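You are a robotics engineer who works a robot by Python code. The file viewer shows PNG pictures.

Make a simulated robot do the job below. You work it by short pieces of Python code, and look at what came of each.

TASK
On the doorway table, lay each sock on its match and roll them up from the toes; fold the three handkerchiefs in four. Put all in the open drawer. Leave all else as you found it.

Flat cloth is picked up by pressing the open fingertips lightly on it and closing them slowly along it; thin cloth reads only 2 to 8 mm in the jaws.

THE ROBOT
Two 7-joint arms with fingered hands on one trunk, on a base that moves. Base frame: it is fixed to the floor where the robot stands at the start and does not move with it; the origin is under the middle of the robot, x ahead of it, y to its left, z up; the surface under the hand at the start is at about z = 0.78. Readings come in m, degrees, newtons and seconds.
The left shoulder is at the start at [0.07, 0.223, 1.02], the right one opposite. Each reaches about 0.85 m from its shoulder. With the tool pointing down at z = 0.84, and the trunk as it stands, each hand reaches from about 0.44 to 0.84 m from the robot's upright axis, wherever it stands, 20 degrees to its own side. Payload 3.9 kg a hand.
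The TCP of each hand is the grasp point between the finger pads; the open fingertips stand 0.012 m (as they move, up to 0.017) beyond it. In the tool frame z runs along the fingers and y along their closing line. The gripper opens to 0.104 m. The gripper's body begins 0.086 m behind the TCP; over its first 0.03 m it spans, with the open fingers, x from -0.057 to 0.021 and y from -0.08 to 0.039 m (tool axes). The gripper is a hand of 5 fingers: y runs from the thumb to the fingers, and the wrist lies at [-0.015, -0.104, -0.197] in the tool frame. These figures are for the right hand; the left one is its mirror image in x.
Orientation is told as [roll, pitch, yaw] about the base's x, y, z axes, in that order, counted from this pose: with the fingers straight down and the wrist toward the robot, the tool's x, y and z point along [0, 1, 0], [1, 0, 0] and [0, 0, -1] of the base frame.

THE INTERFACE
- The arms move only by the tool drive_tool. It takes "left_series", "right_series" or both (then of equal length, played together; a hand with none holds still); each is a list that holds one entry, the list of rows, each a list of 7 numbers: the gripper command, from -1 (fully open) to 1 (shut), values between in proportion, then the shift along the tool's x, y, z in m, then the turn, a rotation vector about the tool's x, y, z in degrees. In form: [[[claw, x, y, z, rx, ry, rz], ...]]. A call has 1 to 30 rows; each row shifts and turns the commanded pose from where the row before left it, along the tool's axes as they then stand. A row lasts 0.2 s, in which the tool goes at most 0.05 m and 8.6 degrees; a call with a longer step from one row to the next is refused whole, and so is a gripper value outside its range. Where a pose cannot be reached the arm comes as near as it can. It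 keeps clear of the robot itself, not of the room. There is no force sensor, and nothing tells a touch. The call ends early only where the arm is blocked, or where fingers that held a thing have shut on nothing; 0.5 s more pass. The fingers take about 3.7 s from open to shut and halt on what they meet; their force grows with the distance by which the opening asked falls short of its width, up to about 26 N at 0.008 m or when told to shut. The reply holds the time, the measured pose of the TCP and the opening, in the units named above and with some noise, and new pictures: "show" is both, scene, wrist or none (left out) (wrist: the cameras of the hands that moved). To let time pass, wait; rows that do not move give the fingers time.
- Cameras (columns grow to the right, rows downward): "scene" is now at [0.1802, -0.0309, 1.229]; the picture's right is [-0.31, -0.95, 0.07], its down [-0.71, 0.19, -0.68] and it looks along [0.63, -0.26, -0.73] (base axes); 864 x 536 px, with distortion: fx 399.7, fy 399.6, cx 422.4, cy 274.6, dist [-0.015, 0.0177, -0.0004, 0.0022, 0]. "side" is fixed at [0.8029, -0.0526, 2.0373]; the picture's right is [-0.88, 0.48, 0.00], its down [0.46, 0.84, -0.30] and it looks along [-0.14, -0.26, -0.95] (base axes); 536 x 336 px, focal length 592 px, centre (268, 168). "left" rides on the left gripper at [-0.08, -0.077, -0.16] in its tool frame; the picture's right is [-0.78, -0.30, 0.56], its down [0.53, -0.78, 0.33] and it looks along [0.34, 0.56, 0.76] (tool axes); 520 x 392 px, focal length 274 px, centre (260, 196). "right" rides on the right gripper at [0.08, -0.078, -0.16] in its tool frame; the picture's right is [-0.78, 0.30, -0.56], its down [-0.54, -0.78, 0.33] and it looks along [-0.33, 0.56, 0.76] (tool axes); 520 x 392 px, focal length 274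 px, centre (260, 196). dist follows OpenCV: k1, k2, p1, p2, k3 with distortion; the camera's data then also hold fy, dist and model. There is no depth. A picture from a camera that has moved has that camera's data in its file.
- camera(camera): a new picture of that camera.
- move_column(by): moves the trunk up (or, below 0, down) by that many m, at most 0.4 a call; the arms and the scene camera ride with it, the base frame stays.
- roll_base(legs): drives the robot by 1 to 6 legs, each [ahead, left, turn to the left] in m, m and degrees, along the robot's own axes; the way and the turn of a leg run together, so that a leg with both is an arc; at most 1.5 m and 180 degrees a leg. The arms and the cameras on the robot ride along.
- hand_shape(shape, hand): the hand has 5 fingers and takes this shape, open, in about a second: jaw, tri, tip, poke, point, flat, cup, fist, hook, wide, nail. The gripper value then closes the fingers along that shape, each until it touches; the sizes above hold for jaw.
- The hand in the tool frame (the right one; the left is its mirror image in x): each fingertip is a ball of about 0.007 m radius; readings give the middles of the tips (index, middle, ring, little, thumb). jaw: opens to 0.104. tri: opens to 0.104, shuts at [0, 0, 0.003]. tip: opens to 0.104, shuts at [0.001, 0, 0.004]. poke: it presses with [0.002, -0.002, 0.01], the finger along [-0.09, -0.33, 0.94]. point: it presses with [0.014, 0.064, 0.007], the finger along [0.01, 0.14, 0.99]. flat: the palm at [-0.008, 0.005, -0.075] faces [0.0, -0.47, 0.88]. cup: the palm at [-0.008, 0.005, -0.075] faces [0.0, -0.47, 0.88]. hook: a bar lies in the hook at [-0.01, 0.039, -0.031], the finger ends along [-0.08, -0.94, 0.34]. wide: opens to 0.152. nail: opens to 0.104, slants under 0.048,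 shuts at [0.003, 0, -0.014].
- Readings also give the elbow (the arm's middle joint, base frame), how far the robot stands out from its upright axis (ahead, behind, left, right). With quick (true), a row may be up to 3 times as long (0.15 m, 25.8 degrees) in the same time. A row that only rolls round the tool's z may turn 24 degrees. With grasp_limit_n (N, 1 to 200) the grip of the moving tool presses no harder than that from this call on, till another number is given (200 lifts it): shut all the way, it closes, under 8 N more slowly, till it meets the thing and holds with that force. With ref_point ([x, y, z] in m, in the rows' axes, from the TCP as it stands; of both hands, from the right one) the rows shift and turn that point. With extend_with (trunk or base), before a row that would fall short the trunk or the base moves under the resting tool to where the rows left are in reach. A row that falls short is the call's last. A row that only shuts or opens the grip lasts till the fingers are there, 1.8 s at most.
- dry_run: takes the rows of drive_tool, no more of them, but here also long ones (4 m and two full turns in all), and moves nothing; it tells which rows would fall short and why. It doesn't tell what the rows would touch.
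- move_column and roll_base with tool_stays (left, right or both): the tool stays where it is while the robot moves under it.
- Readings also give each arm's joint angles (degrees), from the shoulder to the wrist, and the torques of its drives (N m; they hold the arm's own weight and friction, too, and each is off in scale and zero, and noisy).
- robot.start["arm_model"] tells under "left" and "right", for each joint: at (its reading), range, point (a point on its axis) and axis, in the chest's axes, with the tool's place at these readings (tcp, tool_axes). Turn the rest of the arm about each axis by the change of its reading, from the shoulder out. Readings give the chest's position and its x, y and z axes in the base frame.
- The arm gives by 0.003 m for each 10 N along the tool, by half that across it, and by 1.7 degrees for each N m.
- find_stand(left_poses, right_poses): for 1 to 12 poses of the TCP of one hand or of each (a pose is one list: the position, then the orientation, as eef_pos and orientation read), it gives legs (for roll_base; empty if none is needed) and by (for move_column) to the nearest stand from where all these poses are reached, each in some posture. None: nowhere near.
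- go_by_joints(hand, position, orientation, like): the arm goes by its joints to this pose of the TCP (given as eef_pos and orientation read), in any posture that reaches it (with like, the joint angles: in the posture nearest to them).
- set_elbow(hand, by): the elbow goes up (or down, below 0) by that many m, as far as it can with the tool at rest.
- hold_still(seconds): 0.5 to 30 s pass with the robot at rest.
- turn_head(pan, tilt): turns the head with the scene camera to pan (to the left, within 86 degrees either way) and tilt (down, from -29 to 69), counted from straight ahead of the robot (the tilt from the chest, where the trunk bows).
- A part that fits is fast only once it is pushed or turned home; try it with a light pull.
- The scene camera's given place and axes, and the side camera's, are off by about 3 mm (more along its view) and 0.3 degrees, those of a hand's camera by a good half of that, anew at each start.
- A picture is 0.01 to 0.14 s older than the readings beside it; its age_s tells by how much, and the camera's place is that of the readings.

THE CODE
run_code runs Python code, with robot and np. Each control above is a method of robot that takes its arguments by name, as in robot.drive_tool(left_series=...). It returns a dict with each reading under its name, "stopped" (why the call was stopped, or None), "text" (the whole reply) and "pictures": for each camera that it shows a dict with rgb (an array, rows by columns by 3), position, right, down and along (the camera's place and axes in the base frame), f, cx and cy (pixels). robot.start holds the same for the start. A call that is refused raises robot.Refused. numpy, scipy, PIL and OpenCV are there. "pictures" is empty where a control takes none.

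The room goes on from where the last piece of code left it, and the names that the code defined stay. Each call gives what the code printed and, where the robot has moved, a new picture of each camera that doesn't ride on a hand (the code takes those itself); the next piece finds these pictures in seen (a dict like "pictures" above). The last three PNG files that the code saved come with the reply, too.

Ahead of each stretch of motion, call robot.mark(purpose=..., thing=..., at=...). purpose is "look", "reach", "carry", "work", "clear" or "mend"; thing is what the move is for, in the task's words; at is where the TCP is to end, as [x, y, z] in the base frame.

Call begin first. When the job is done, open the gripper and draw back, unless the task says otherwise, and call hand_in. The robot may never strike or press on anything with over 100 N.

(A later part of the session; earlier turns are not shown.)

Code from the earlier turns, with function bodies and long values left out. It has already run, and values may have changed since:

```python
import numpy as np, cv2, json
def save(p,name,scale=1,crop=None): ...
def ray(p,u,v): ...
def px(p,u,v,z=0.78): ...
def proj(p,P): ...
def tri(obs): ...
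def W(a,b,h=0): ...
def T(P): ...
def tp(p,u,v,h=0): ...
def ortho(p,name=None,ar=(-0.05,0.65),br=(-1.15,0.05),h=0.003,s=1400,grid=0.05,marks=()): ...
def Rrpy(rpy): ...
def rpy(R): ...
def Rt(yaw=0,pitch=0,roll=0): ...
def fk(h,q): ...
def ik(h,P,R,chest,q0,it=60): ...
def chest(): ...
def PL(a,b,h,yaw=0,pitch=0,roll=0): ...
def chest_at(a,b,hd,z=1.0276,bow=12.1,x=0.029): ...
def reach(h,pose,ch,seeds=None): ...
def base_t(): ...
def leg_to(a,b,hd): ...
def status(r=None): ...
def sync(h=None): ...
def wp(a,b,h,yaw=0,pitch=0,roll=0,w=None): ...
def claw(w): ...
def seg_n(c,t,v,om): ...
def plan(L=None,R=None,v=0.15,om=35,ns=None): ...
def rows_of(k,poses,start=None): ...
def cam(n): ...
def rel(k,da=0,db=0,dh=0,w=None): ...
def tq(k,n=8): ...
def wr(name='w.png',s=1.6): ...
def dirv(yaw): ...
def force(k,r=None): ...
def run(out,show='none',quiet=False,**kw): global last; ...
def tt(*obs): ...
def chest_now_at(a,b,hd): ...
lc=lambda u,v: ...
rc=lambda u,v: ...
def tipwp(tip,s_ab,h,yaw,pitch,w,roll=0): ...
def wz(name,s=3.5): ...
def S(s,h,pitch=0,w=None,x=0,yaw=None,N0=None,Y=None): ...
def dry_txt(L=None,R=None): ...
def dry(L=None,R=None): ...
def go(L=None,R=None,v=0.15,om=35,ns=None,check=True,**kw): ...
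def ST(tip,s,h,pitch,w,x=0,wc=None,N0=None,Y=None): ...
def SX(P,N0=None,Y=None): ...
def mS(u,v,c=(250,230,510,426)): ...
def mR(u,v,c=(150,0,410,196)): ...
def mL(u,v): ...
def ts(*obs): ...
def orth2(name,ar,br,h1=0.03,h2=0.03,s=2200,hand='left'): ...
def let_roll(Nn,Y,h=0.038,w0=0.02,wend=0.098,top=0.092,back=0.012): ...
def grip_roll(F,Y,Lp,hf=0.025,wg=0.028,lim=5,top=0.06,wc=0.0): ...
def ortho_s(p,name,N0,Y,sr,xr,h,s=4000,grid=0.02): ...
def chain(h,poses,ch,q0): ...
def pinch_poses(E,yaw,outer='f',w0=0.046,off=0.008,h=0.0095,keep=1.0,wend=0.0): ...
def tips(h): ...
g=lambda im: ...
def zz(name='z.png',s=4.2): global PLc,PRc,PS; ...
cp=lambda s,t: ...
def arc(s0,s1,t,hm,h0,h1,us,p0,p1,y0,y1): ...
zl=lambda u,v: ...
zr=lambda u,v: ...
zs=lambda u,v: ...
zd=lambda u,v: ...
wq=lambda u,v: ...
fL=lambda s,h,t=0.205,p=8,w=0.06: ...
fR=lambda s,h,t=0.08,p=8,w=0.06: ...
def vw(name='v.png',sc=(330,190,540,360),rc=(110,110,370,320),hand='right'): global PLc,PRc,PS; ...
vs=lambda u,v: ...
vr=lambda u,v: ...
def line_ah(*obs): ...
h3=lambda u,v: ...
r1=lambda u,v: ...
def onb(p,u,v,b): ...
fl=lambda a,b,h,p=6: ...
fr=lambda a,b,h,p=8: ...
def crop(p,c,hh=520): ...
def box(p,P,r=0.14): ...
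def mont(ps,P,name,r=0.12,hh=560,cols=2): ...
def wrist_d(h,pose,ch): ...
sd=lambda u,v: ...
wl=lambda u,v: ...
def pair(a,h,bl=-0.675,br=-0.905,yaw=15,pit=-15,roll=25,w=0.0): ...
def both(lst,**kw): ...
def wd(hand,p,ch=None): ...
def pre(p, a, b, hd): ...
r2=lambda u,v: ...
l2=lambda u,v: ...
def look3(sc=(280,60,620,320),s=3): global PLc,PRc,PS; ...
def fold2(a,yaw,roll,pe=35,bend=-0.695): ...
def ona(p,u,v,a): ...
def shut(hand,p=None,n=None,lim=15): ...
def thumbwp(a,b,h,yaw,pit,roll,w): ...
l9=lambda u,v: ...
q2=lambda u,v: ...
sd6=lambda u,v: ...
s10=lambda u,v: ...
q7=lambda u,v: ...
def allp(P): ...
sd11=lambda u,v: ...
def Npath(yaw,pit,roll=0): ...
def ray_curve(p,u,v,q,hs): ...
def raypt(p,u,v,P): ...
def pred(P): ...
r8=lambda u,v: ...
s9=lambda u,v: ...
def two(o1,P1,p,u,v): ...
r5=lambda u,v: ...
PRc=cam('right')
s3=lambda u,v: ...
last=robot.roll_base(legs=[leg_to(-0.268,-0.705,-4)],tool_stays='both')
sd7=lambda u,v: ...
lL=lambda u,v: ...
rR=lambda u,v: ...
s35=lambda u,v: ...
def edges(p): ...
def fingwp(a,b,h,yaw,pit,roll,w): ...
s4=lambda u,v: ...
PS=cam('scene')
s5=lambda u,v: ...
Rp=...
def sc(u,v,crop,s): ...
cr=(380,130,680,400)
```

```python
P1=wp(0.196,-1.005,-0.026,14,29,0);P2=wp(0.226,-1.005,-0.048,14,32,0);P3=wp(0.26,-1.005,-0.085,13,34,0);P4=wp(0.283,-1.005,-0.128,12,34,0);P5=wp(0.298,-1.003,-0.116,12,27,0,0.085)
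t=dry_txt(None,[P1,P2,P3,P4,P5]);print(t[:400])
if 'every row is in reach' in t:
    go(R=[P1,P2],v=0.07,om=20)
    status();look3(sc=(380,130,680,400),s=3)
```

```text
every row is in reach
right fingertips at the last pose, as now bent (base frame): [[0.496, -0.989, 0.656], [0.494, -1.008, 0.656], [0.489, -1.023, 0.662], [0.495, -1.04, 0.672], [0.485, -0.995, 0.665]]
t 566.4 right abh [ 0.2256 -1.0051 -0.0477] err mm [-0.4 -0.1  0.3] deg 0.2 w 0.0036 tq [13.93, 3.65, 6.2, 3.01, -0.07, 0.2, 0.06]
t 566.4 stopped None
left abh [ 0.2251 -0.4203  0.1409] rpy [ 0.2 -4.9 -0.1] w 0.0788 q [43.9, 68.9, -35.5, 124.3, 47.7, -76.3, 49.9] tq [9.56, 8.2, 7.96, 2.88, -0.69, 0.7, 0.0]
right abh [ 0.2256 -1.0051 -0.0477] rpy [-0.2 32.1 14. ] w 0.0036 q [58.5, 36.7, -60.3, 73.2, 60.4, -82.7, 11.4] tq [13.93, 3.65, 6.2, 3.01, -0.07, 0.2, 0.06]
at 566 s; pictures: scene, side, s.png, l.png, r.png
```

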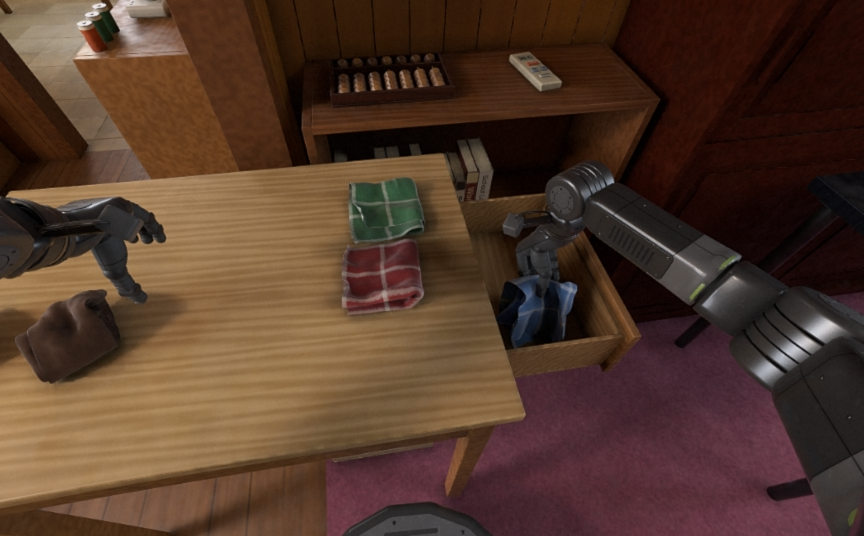

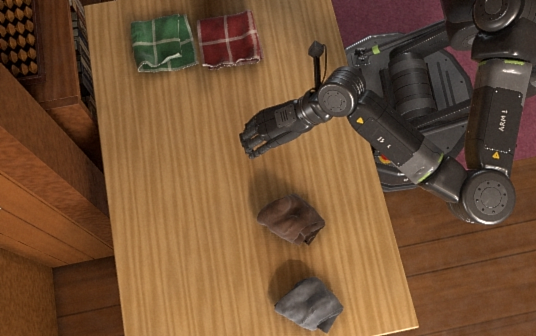

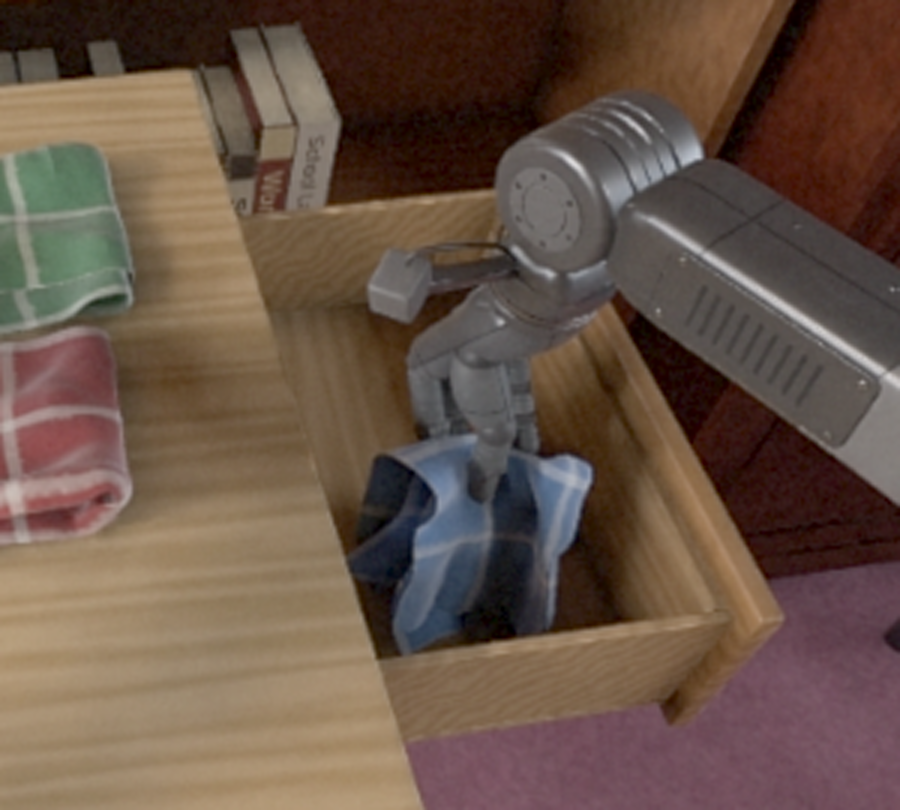

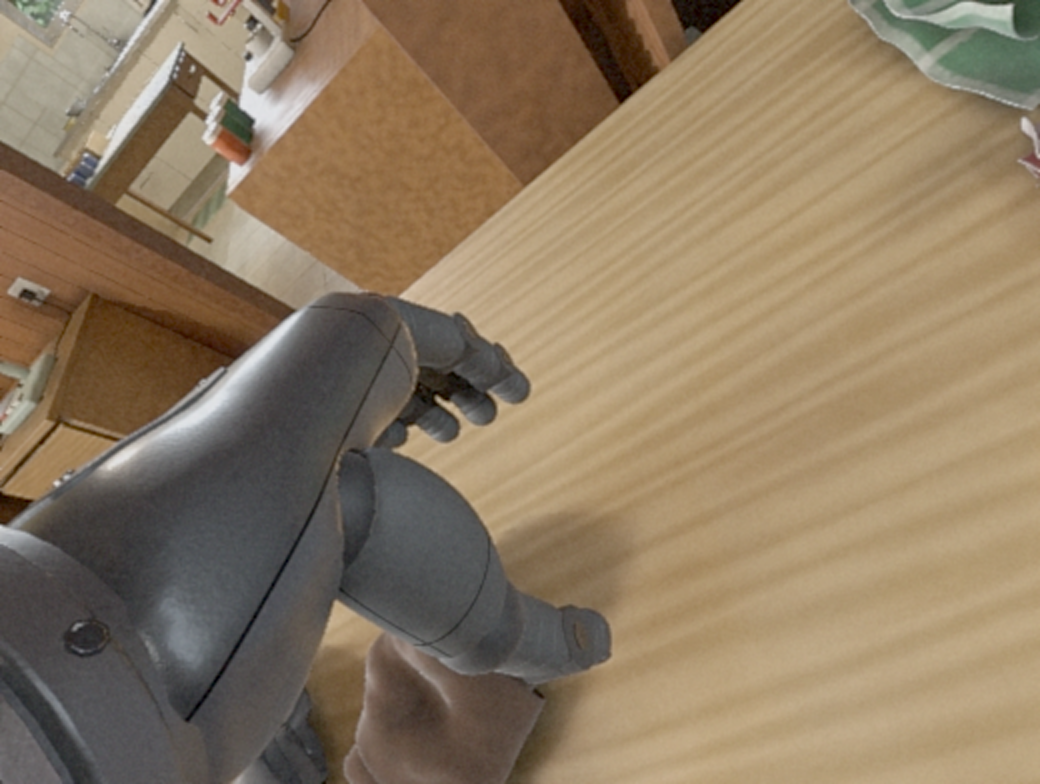

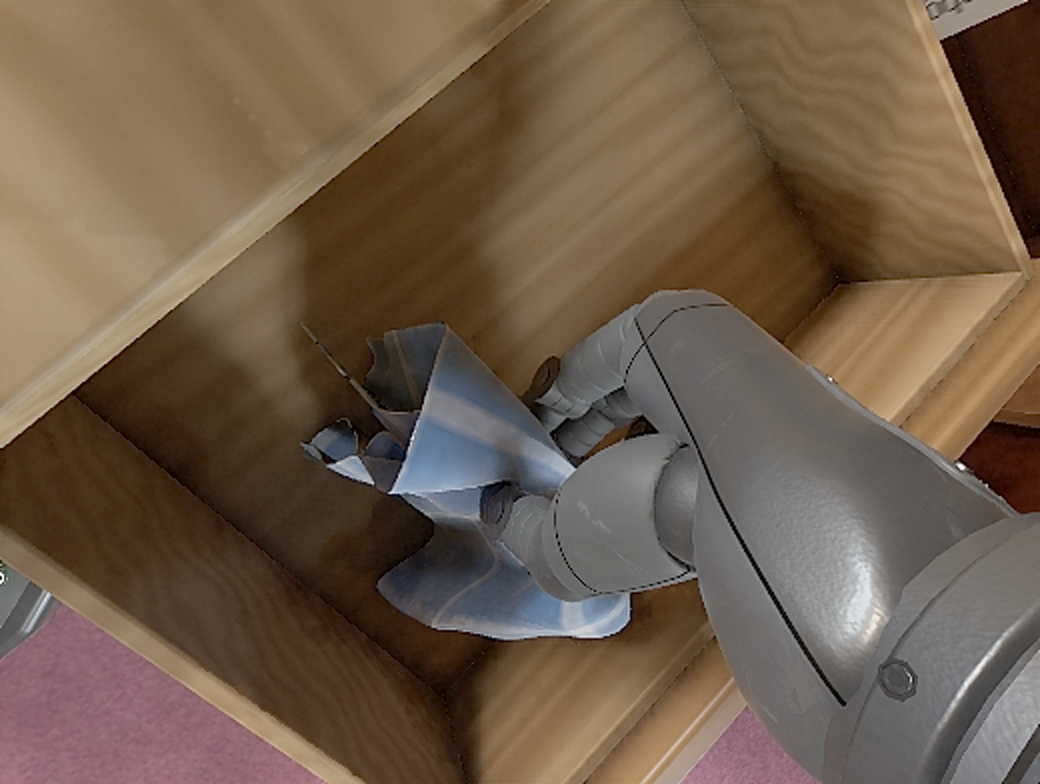

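```python
tt(sc(350,568,cr,3),r2(303,323));tt(sc(405,650,cr,3),r2(303,443));tt(sc(358,530,cr,3),r2(367,338))
go(R=[P3],v=0.06,om=20)
status();look3(sc=(420,180,640,380),s=4)
```

```text
[ 0.2112 -0.9221 -0.0962] [6.2 6.2]
[ 0.1714 -0.9592 -0.1462] [2.6 2.6]
[ 0.2277 -0.936  -0.0838] [0.3 0.3]
t 568.3 right abh [ 0.2593 -1.0049 -0.0847] err mm [-0.7  0.1  0.3] deg 0.0 w 0.0036 tq [15.56, 2.62, 5.25, 2.57, 0.03, 0.24, 0.04]
t 568.3 stopped None
left abh [ 0.2248 -0.4201  0.141 ] rpy [ 0.2 -4.9 -0.1] w 0.0788 q [43.9, 68.9, -35.5, 124.3, 47.7, -76.3, 50.0] tq [9.91, 7.77, 7.77, 2.55, -0.74, 0.62, -0.03]
right abh [ 0.2593 -1.0049 -0.0847] rpy [ 0. 34. 13.] w 0.0036 q [60.9, 27.3, -61.2, 53.4, 59.4, -78.5, 3.8] tq [15.56, 2.62, 5.25, 2.57, 0.03, 0.24, 0.04]
at 568 s; pictures: scene, side, s.png, l.png, r.png
```

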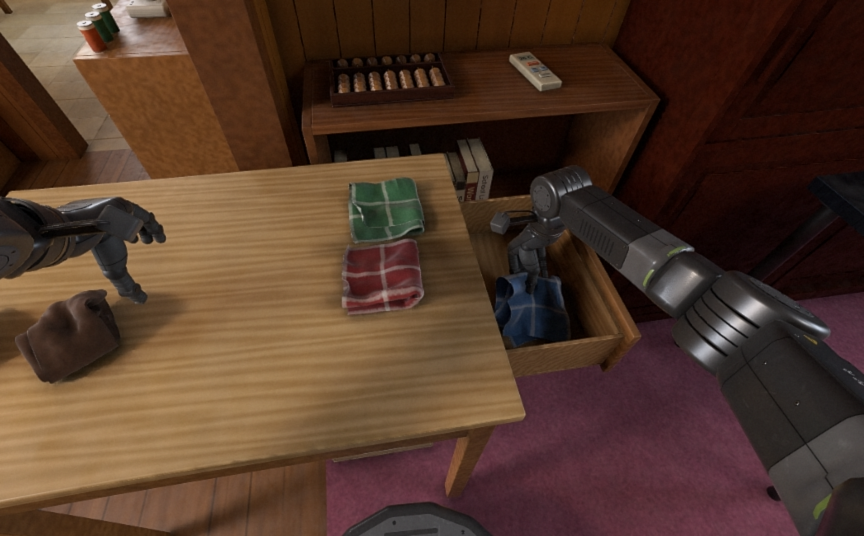

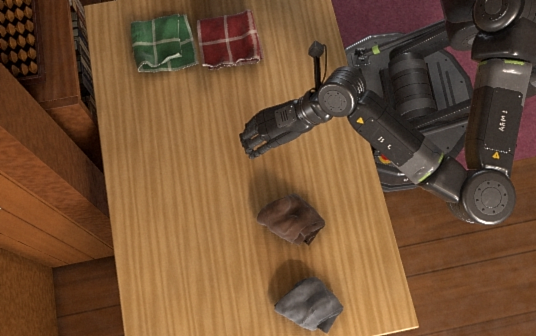

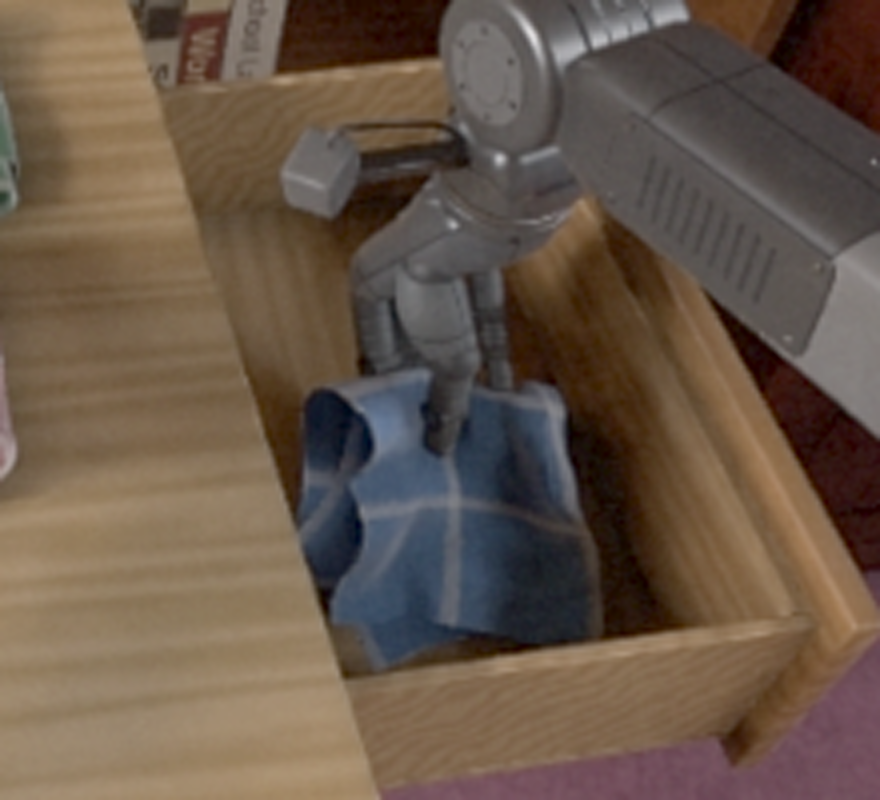

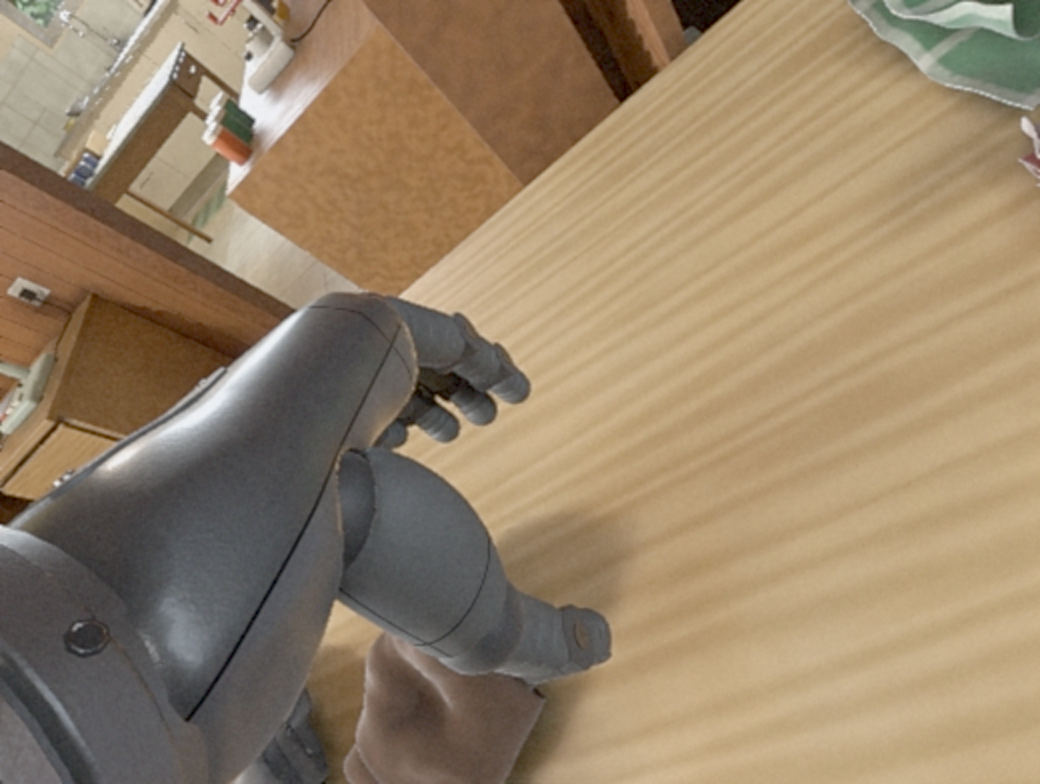

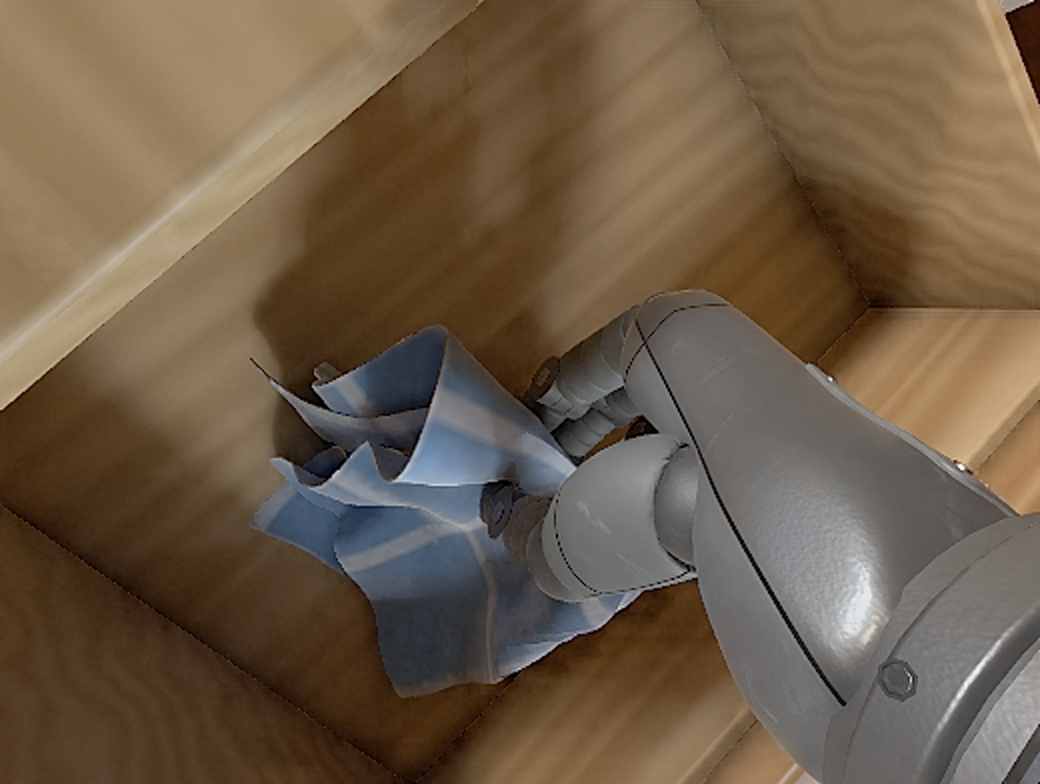

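```python
save(g(PRc['rgb']),'r.png',6,(110,150,290,300))
for n,(u,v) in {'tip':(328,364),'bend':(314,385),'A':(251,358),'c':(250,526),'loop':(402,695)}.items():
    print(n,[np.round(tp(PRc,u/2,v/2,h),3) for h in (-0.155,-0.14)])
```

```text
tip [array([ 0.241, -0.935, -0.155]), array([ 0.243, -0.934, -0.14 ])]
bend [array([ 0.231, -0.938, -0.155]), array([ 0.233, -0.937, -0.14 ])]
A [array([ 0.221, -0.913, -0.155]), array([ 0.224, -0.913, -0.14 ])]
c [array([ 0.169, -0.963, -0.155]), array([ 0.175, -0.961, -0.14 ])]
loop [array([ 0.151, -1.075, -0.155]), array([ 0.158, -1.066, -0.14 ])]
at 568 s; pictures: r.png
```

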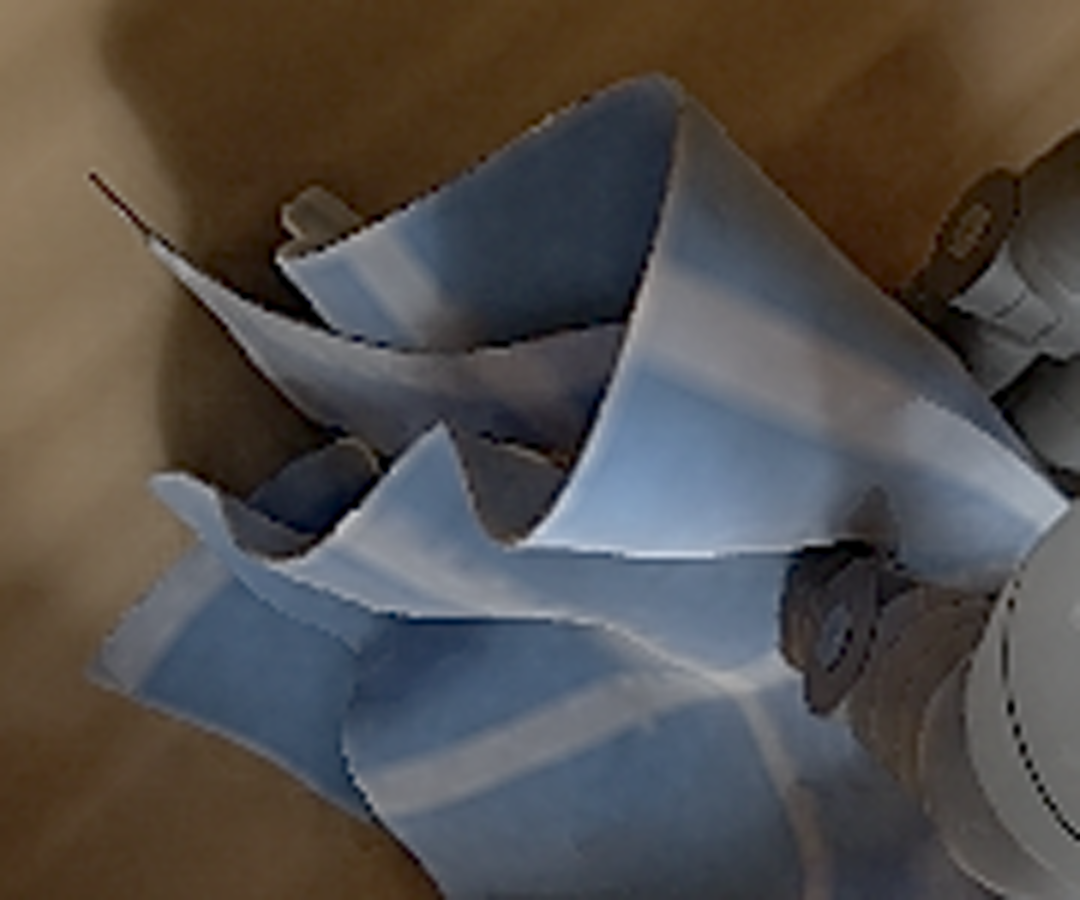

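```python
Q1=wp(0.292,-1.024,-0.09,10,30,0)
print(dry_txt(None,[Q1,wp(0.30,-1.026,-0.128,10,27,0)])[:200])
go(R=[Q1],v=0.05,om=20)
status();look3(sc=(420,180,640,380),s=4)
save(g(PRc['rgb']),'r.png',5,(90,140,330,370))
```

```text
every row is in reach
right fingertips at the last pose, as now bent (base frame): [[0.491, -1.011, 0.644], [0.488, -1.03, 0.644], [0.483, -1.046, 0.65], [0.488, -1.062, 0.66], [0.48, -1.017, 0.653]]
t 569.6 right abh [ 0.291  -1.0247 -0.0896] err mm [-1.  -0.7  0.4] deg 0.3 w 0.0036 tq [16.45, 2.08, 4.3, 3.01, 0.01, 0.32, 0.09]
t 569.6 stopped None
left abh [ 0.2251 -0.42    0.1407] rpy [ 0.2 -4.9 -0.1] w 0.0788 q [43.9, 68.9, -35.5, 124.3, 47.7, -76.3, 50.0] tq [9.83, 8.18, 7.89, 2.72, -0.67, 0.67, -0.01]
right abh [ 0.291  -1.0247 -0.0896] rpy [-0.2 30.1 10.1] w 0.0036 q [62.7, 24.6, -59.5, 43.4, 59.0, -72.7, -0.5] tq [16.45, 2.08, 4.3, 3.01, 0.01, 0.32, 0.09]
at 570 s; pictures: scene, side, s.png, l.png, r.png
```

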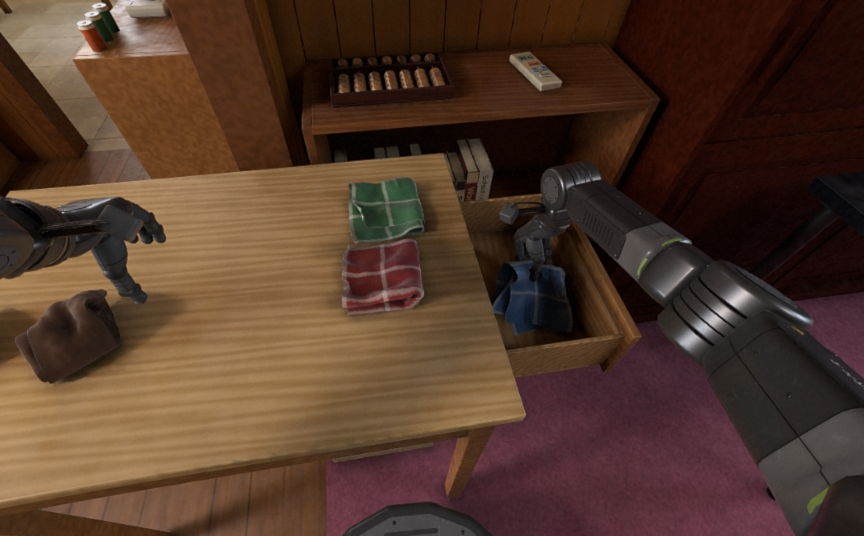

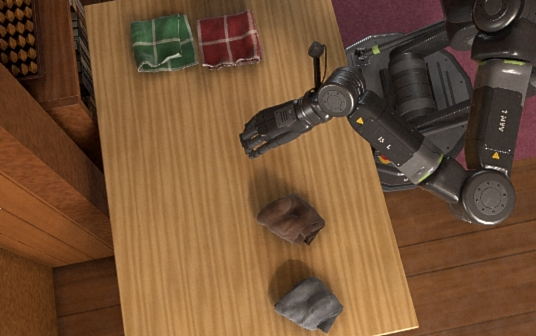

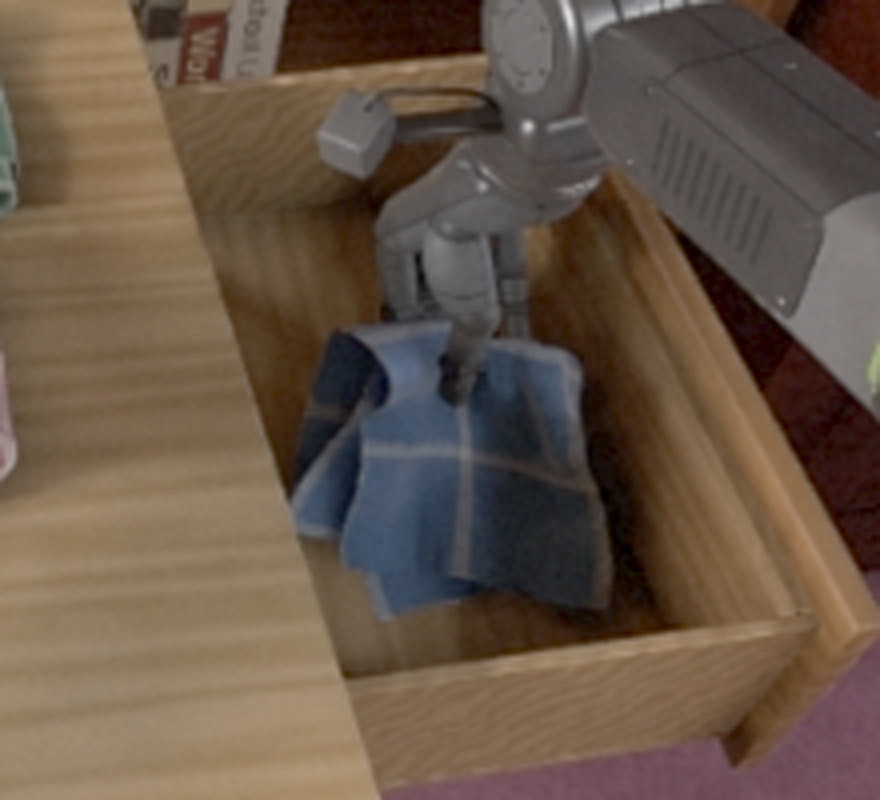

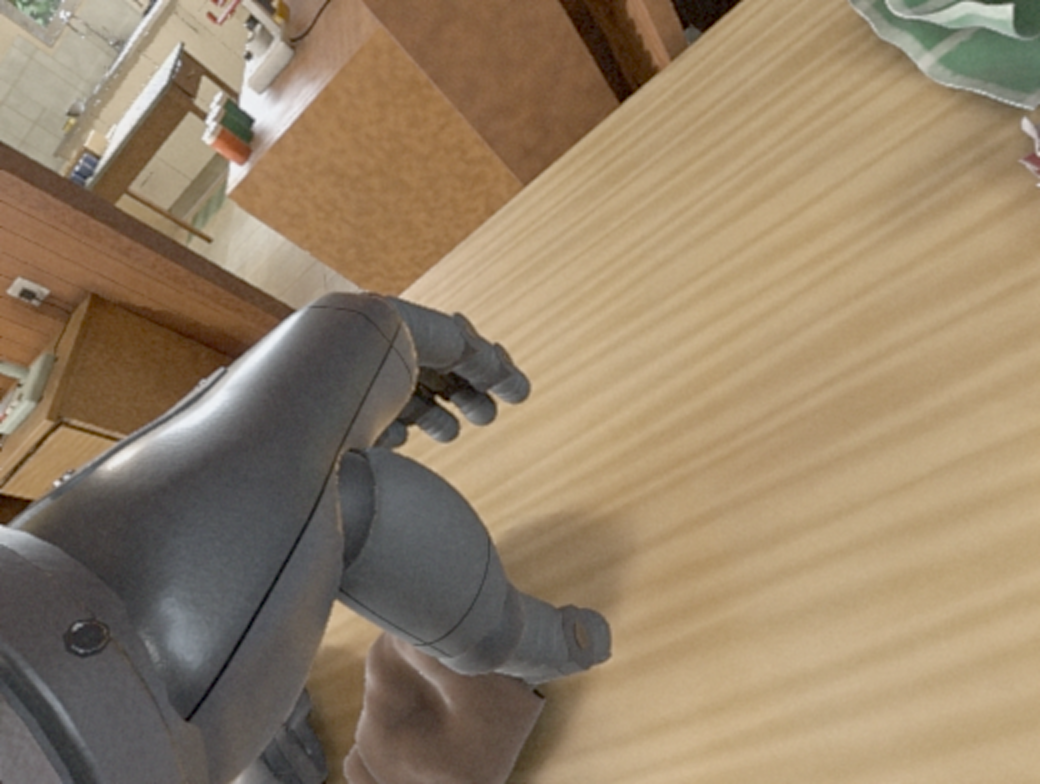

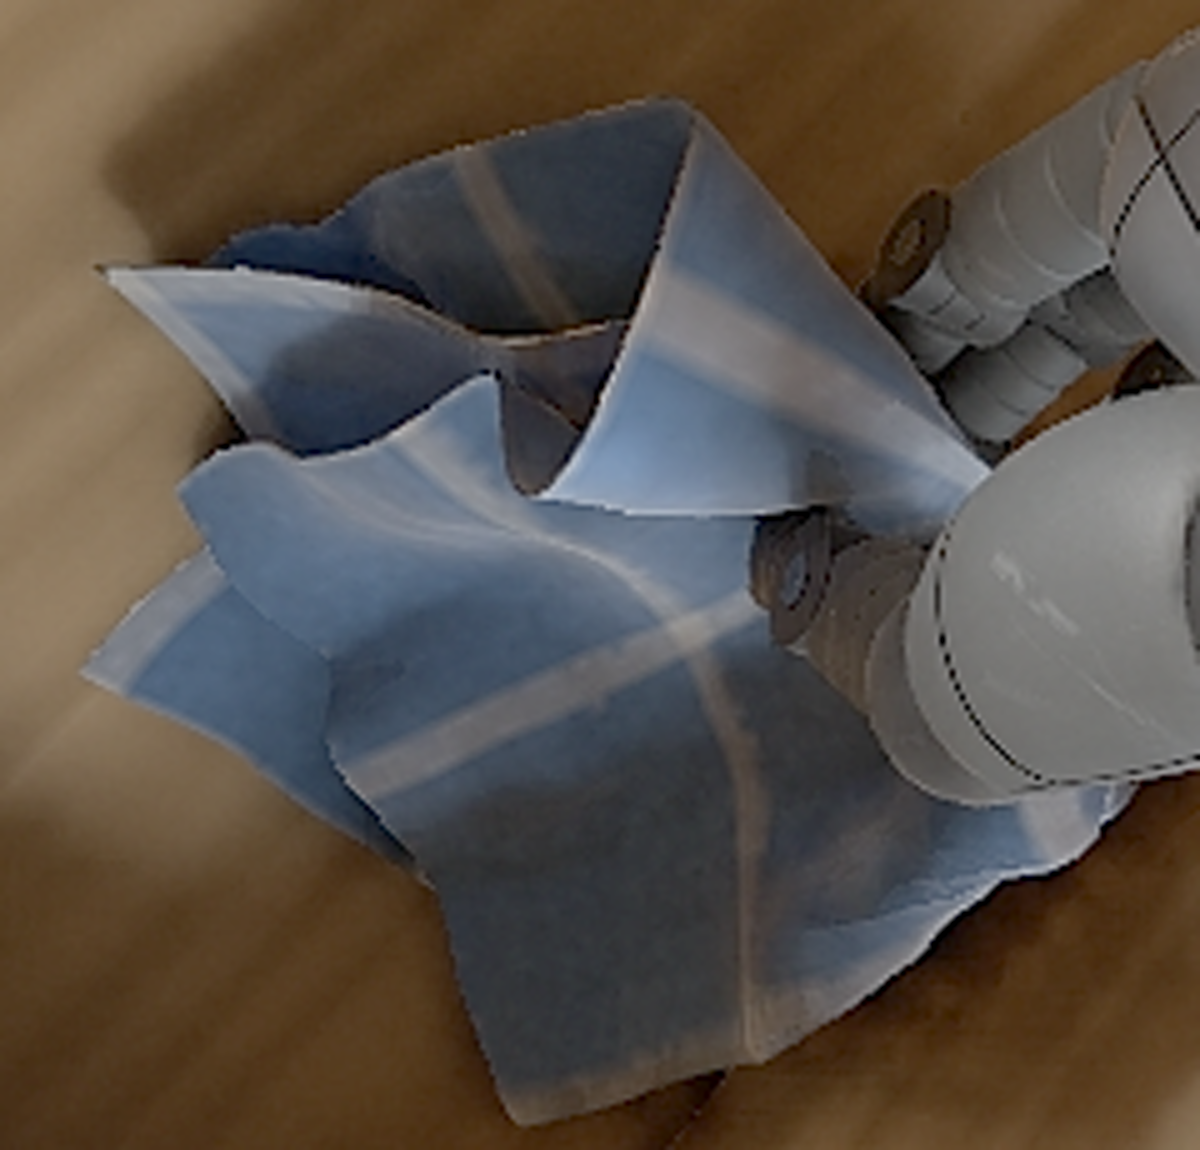

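```python
Q2=wp(0.304,-1.023,-0.13,9,26,0);Q3=wp(0.314,-1.021,-0.118,9,22,0,0.085)
t=dry_txt(None,[Q2,Q3]);print(t[:200])
go(R=[Q2],v=0.05,om=20)
status();look3(sc=(420,180,640,380),s=4)
save(g(PRc['rgb']),'r.png',4,(70,130,350,392))
```

```text
every row is in reach
right fingertips at the last pose, as now bent (base frame): [[0.507, -1.011, 0.655], [0.504, -1.03, 0.655], [0.497, -1.045, 0.661], [0.501, -1.062, 0.671], [0.495, -1.016, 0.662
t 571.1 right abh [ 0.303  -1.0237 -0.1305] err mm [-1.  -0.7 -0.5] deg 0.1 w 0.0036 tq [16.11, 1.69, 3.7, 2.51, 0.02, 0.38, 0.09]
t 571.1 stopped None
left abh [ 0.2249 -0.42    0.1409] rpy [ 0.2 -4.9 -0.1] w 0.0788 q [43.9, 68.9, -35.5, 124.3, 47.7, -76.3, 50.0] tq [10.05, 7.52, 7.77, 2.56, -0.73, 0.65, -0.03]
right abh [ 0.303  -1.0237 -0.1305] rpy [-0.1 26.1  9. ] w 0.0036 q [60.9, 20.6, -58.2, 34.3, 58.2, -63.3, -4.0] tq [16.11, 1.69, 3.7, 2.51, 0.02, 0.38, 0.09]
at 571 s; pictures: scene, side, s.png, l.png, r.png
```

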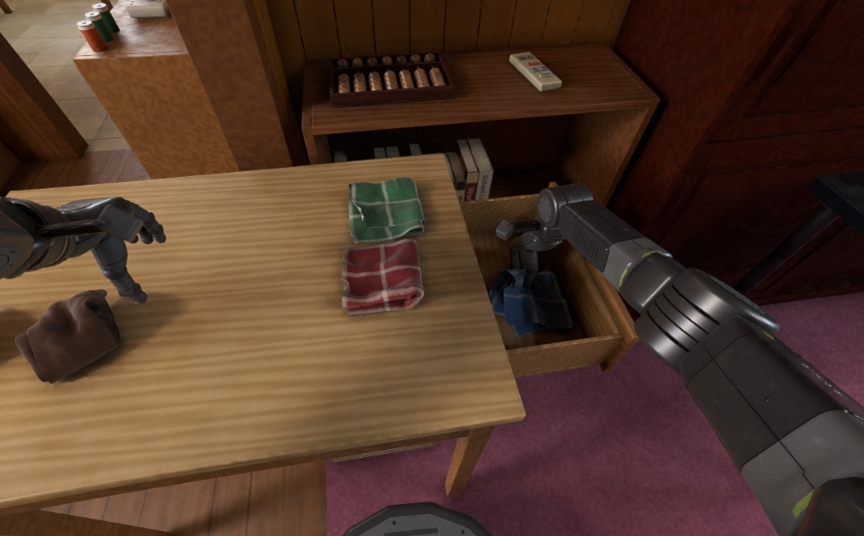

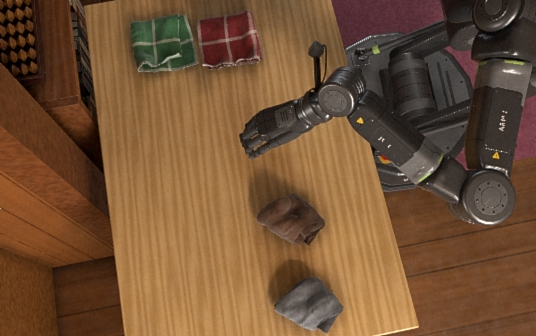

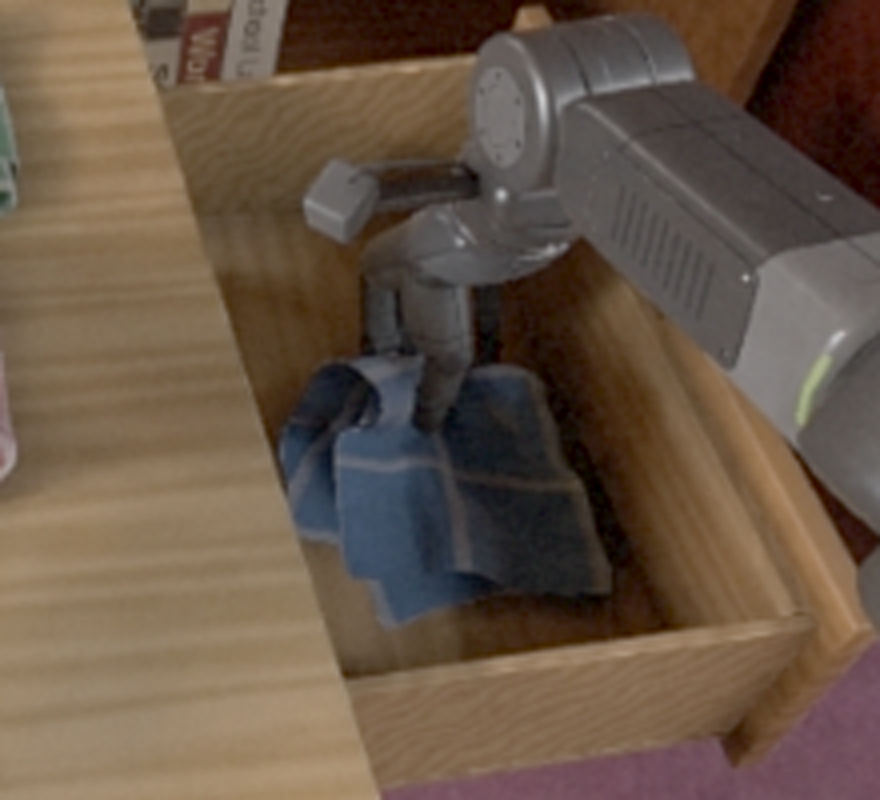

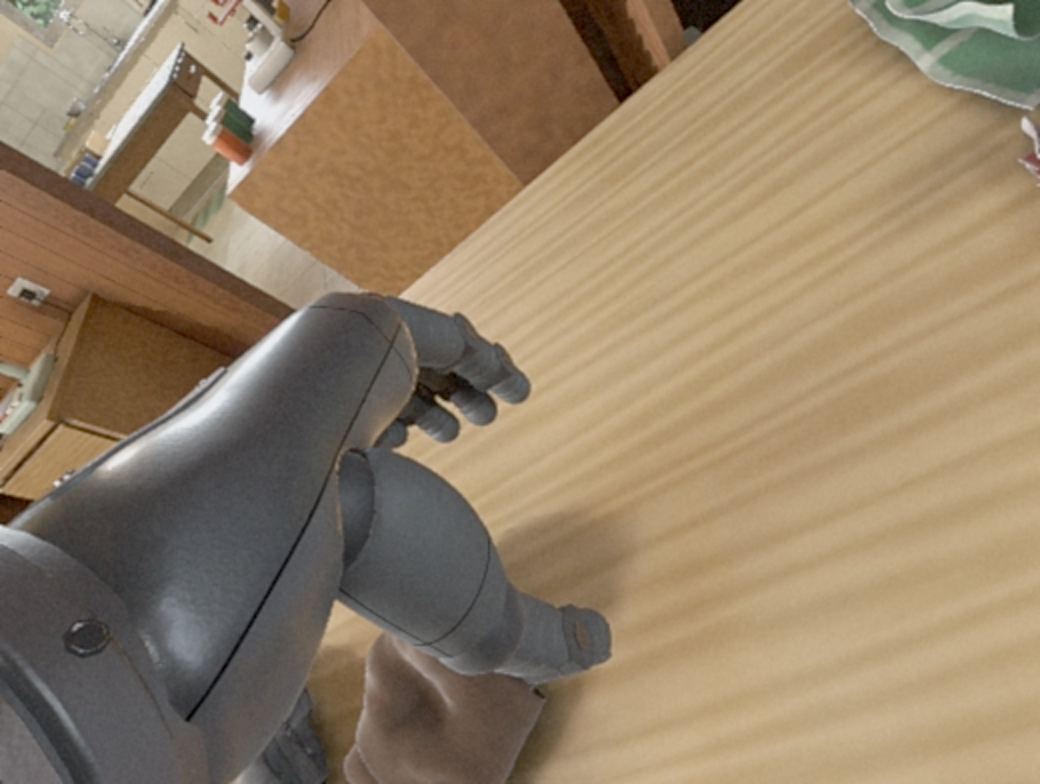

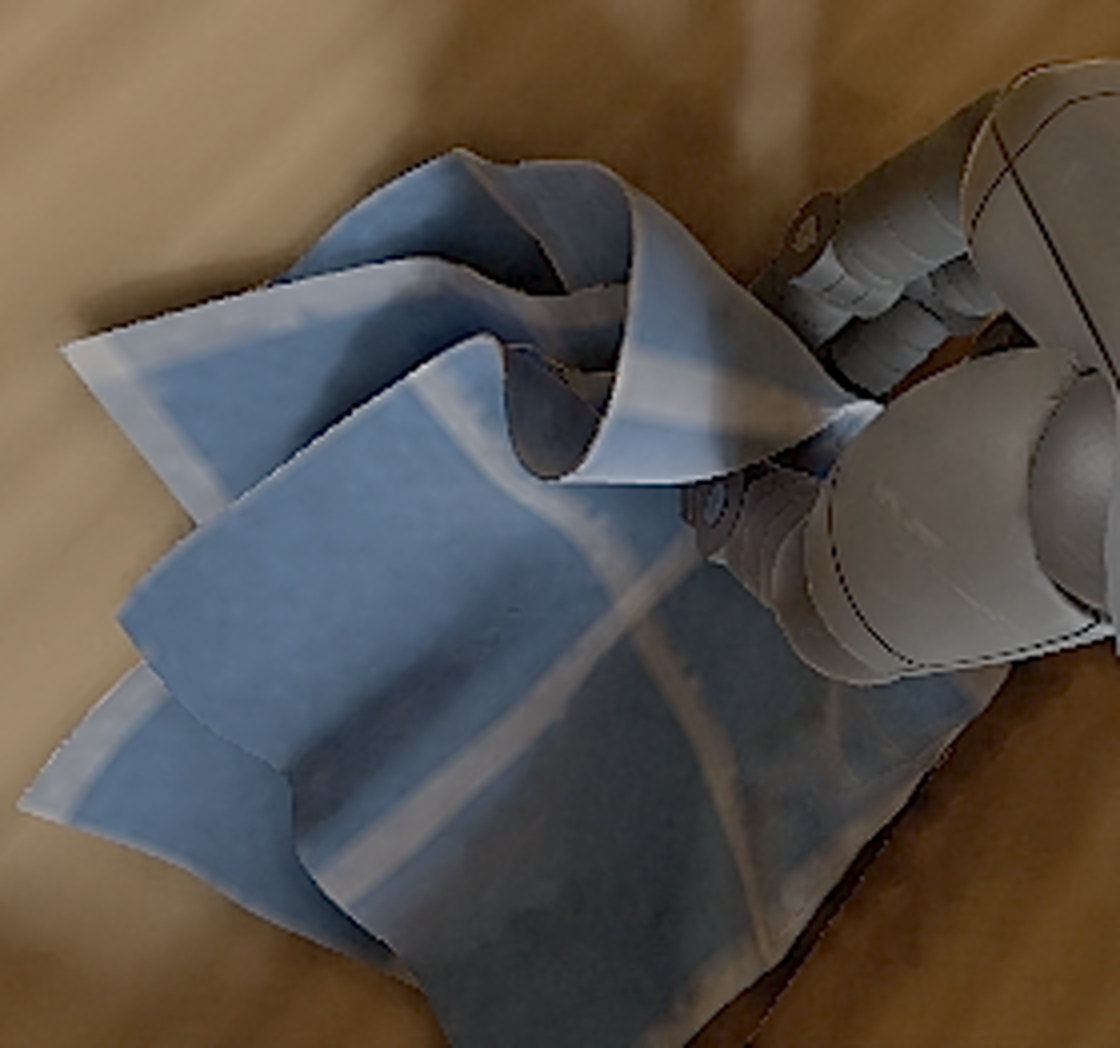

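```python
robot.mark(purpose='clear',thing='blue handkerchief',at=[float(x) for x in W(0.318,-1.021,-0.118)])
Q3a=wp(0.306,-1.023,-0.128,9,25,0,0.035)
Q3=wp(0.318,-1.021,-0.118,9,21,0,0.085)
go(R=[Q3a,Q3],ns=[6,9])
status();look3(sc=(420,180,640,380),s=4)
save(g(PRc['rgb']),'r.png',3,(50,100,400,392))
print(tips('right'))
```

```text
t 574.5 right abh [ 0.3176 -1.0216 -0.1187] err mm [-0.4 -0.6 -0.7] deg 0.1 w 0.0856 tq [16.03, 2.58, 4.17, 3.29, 0.04, 0.43, 0.08]
t 574.5 stopped None
left abh [ 0.2251 -0.4202  0.1408] rpy [ 0.2 -4.9 -0.1] w 0.0788 q [43.9, 68.9, -35.5, 124.3, 47.7, -76.3, 50.0] tq [10.12, 7.55, 7.84, 2.65, -0.73, 0.64, 0.0]
right abh [ 0.3176 -1.0216 -0.1187] rpy [ 0.1 21.1  9. ] w 0.0856 q [59.9, 23.1, -57.3, 40.1, 57.3, -60.7, -1.6] tq [16.03, 2.58, 4.17, 3.29, 0.04, 0.43, 0.08]
[[ 0.36087254 -1.0078328  -0.14040587]
 [ 0.36240235 -1.02540933 -0.14028242]
 [ 0.36877476 -1.04192202 -0.13788795]
 [ 0.37383937 -1.0551196  -0.12221909]
 [ 0.27053306 -1.02973552 -0.10413193]]
at 574 s; pictures: scene, side, s.png, l.png, r.png
```

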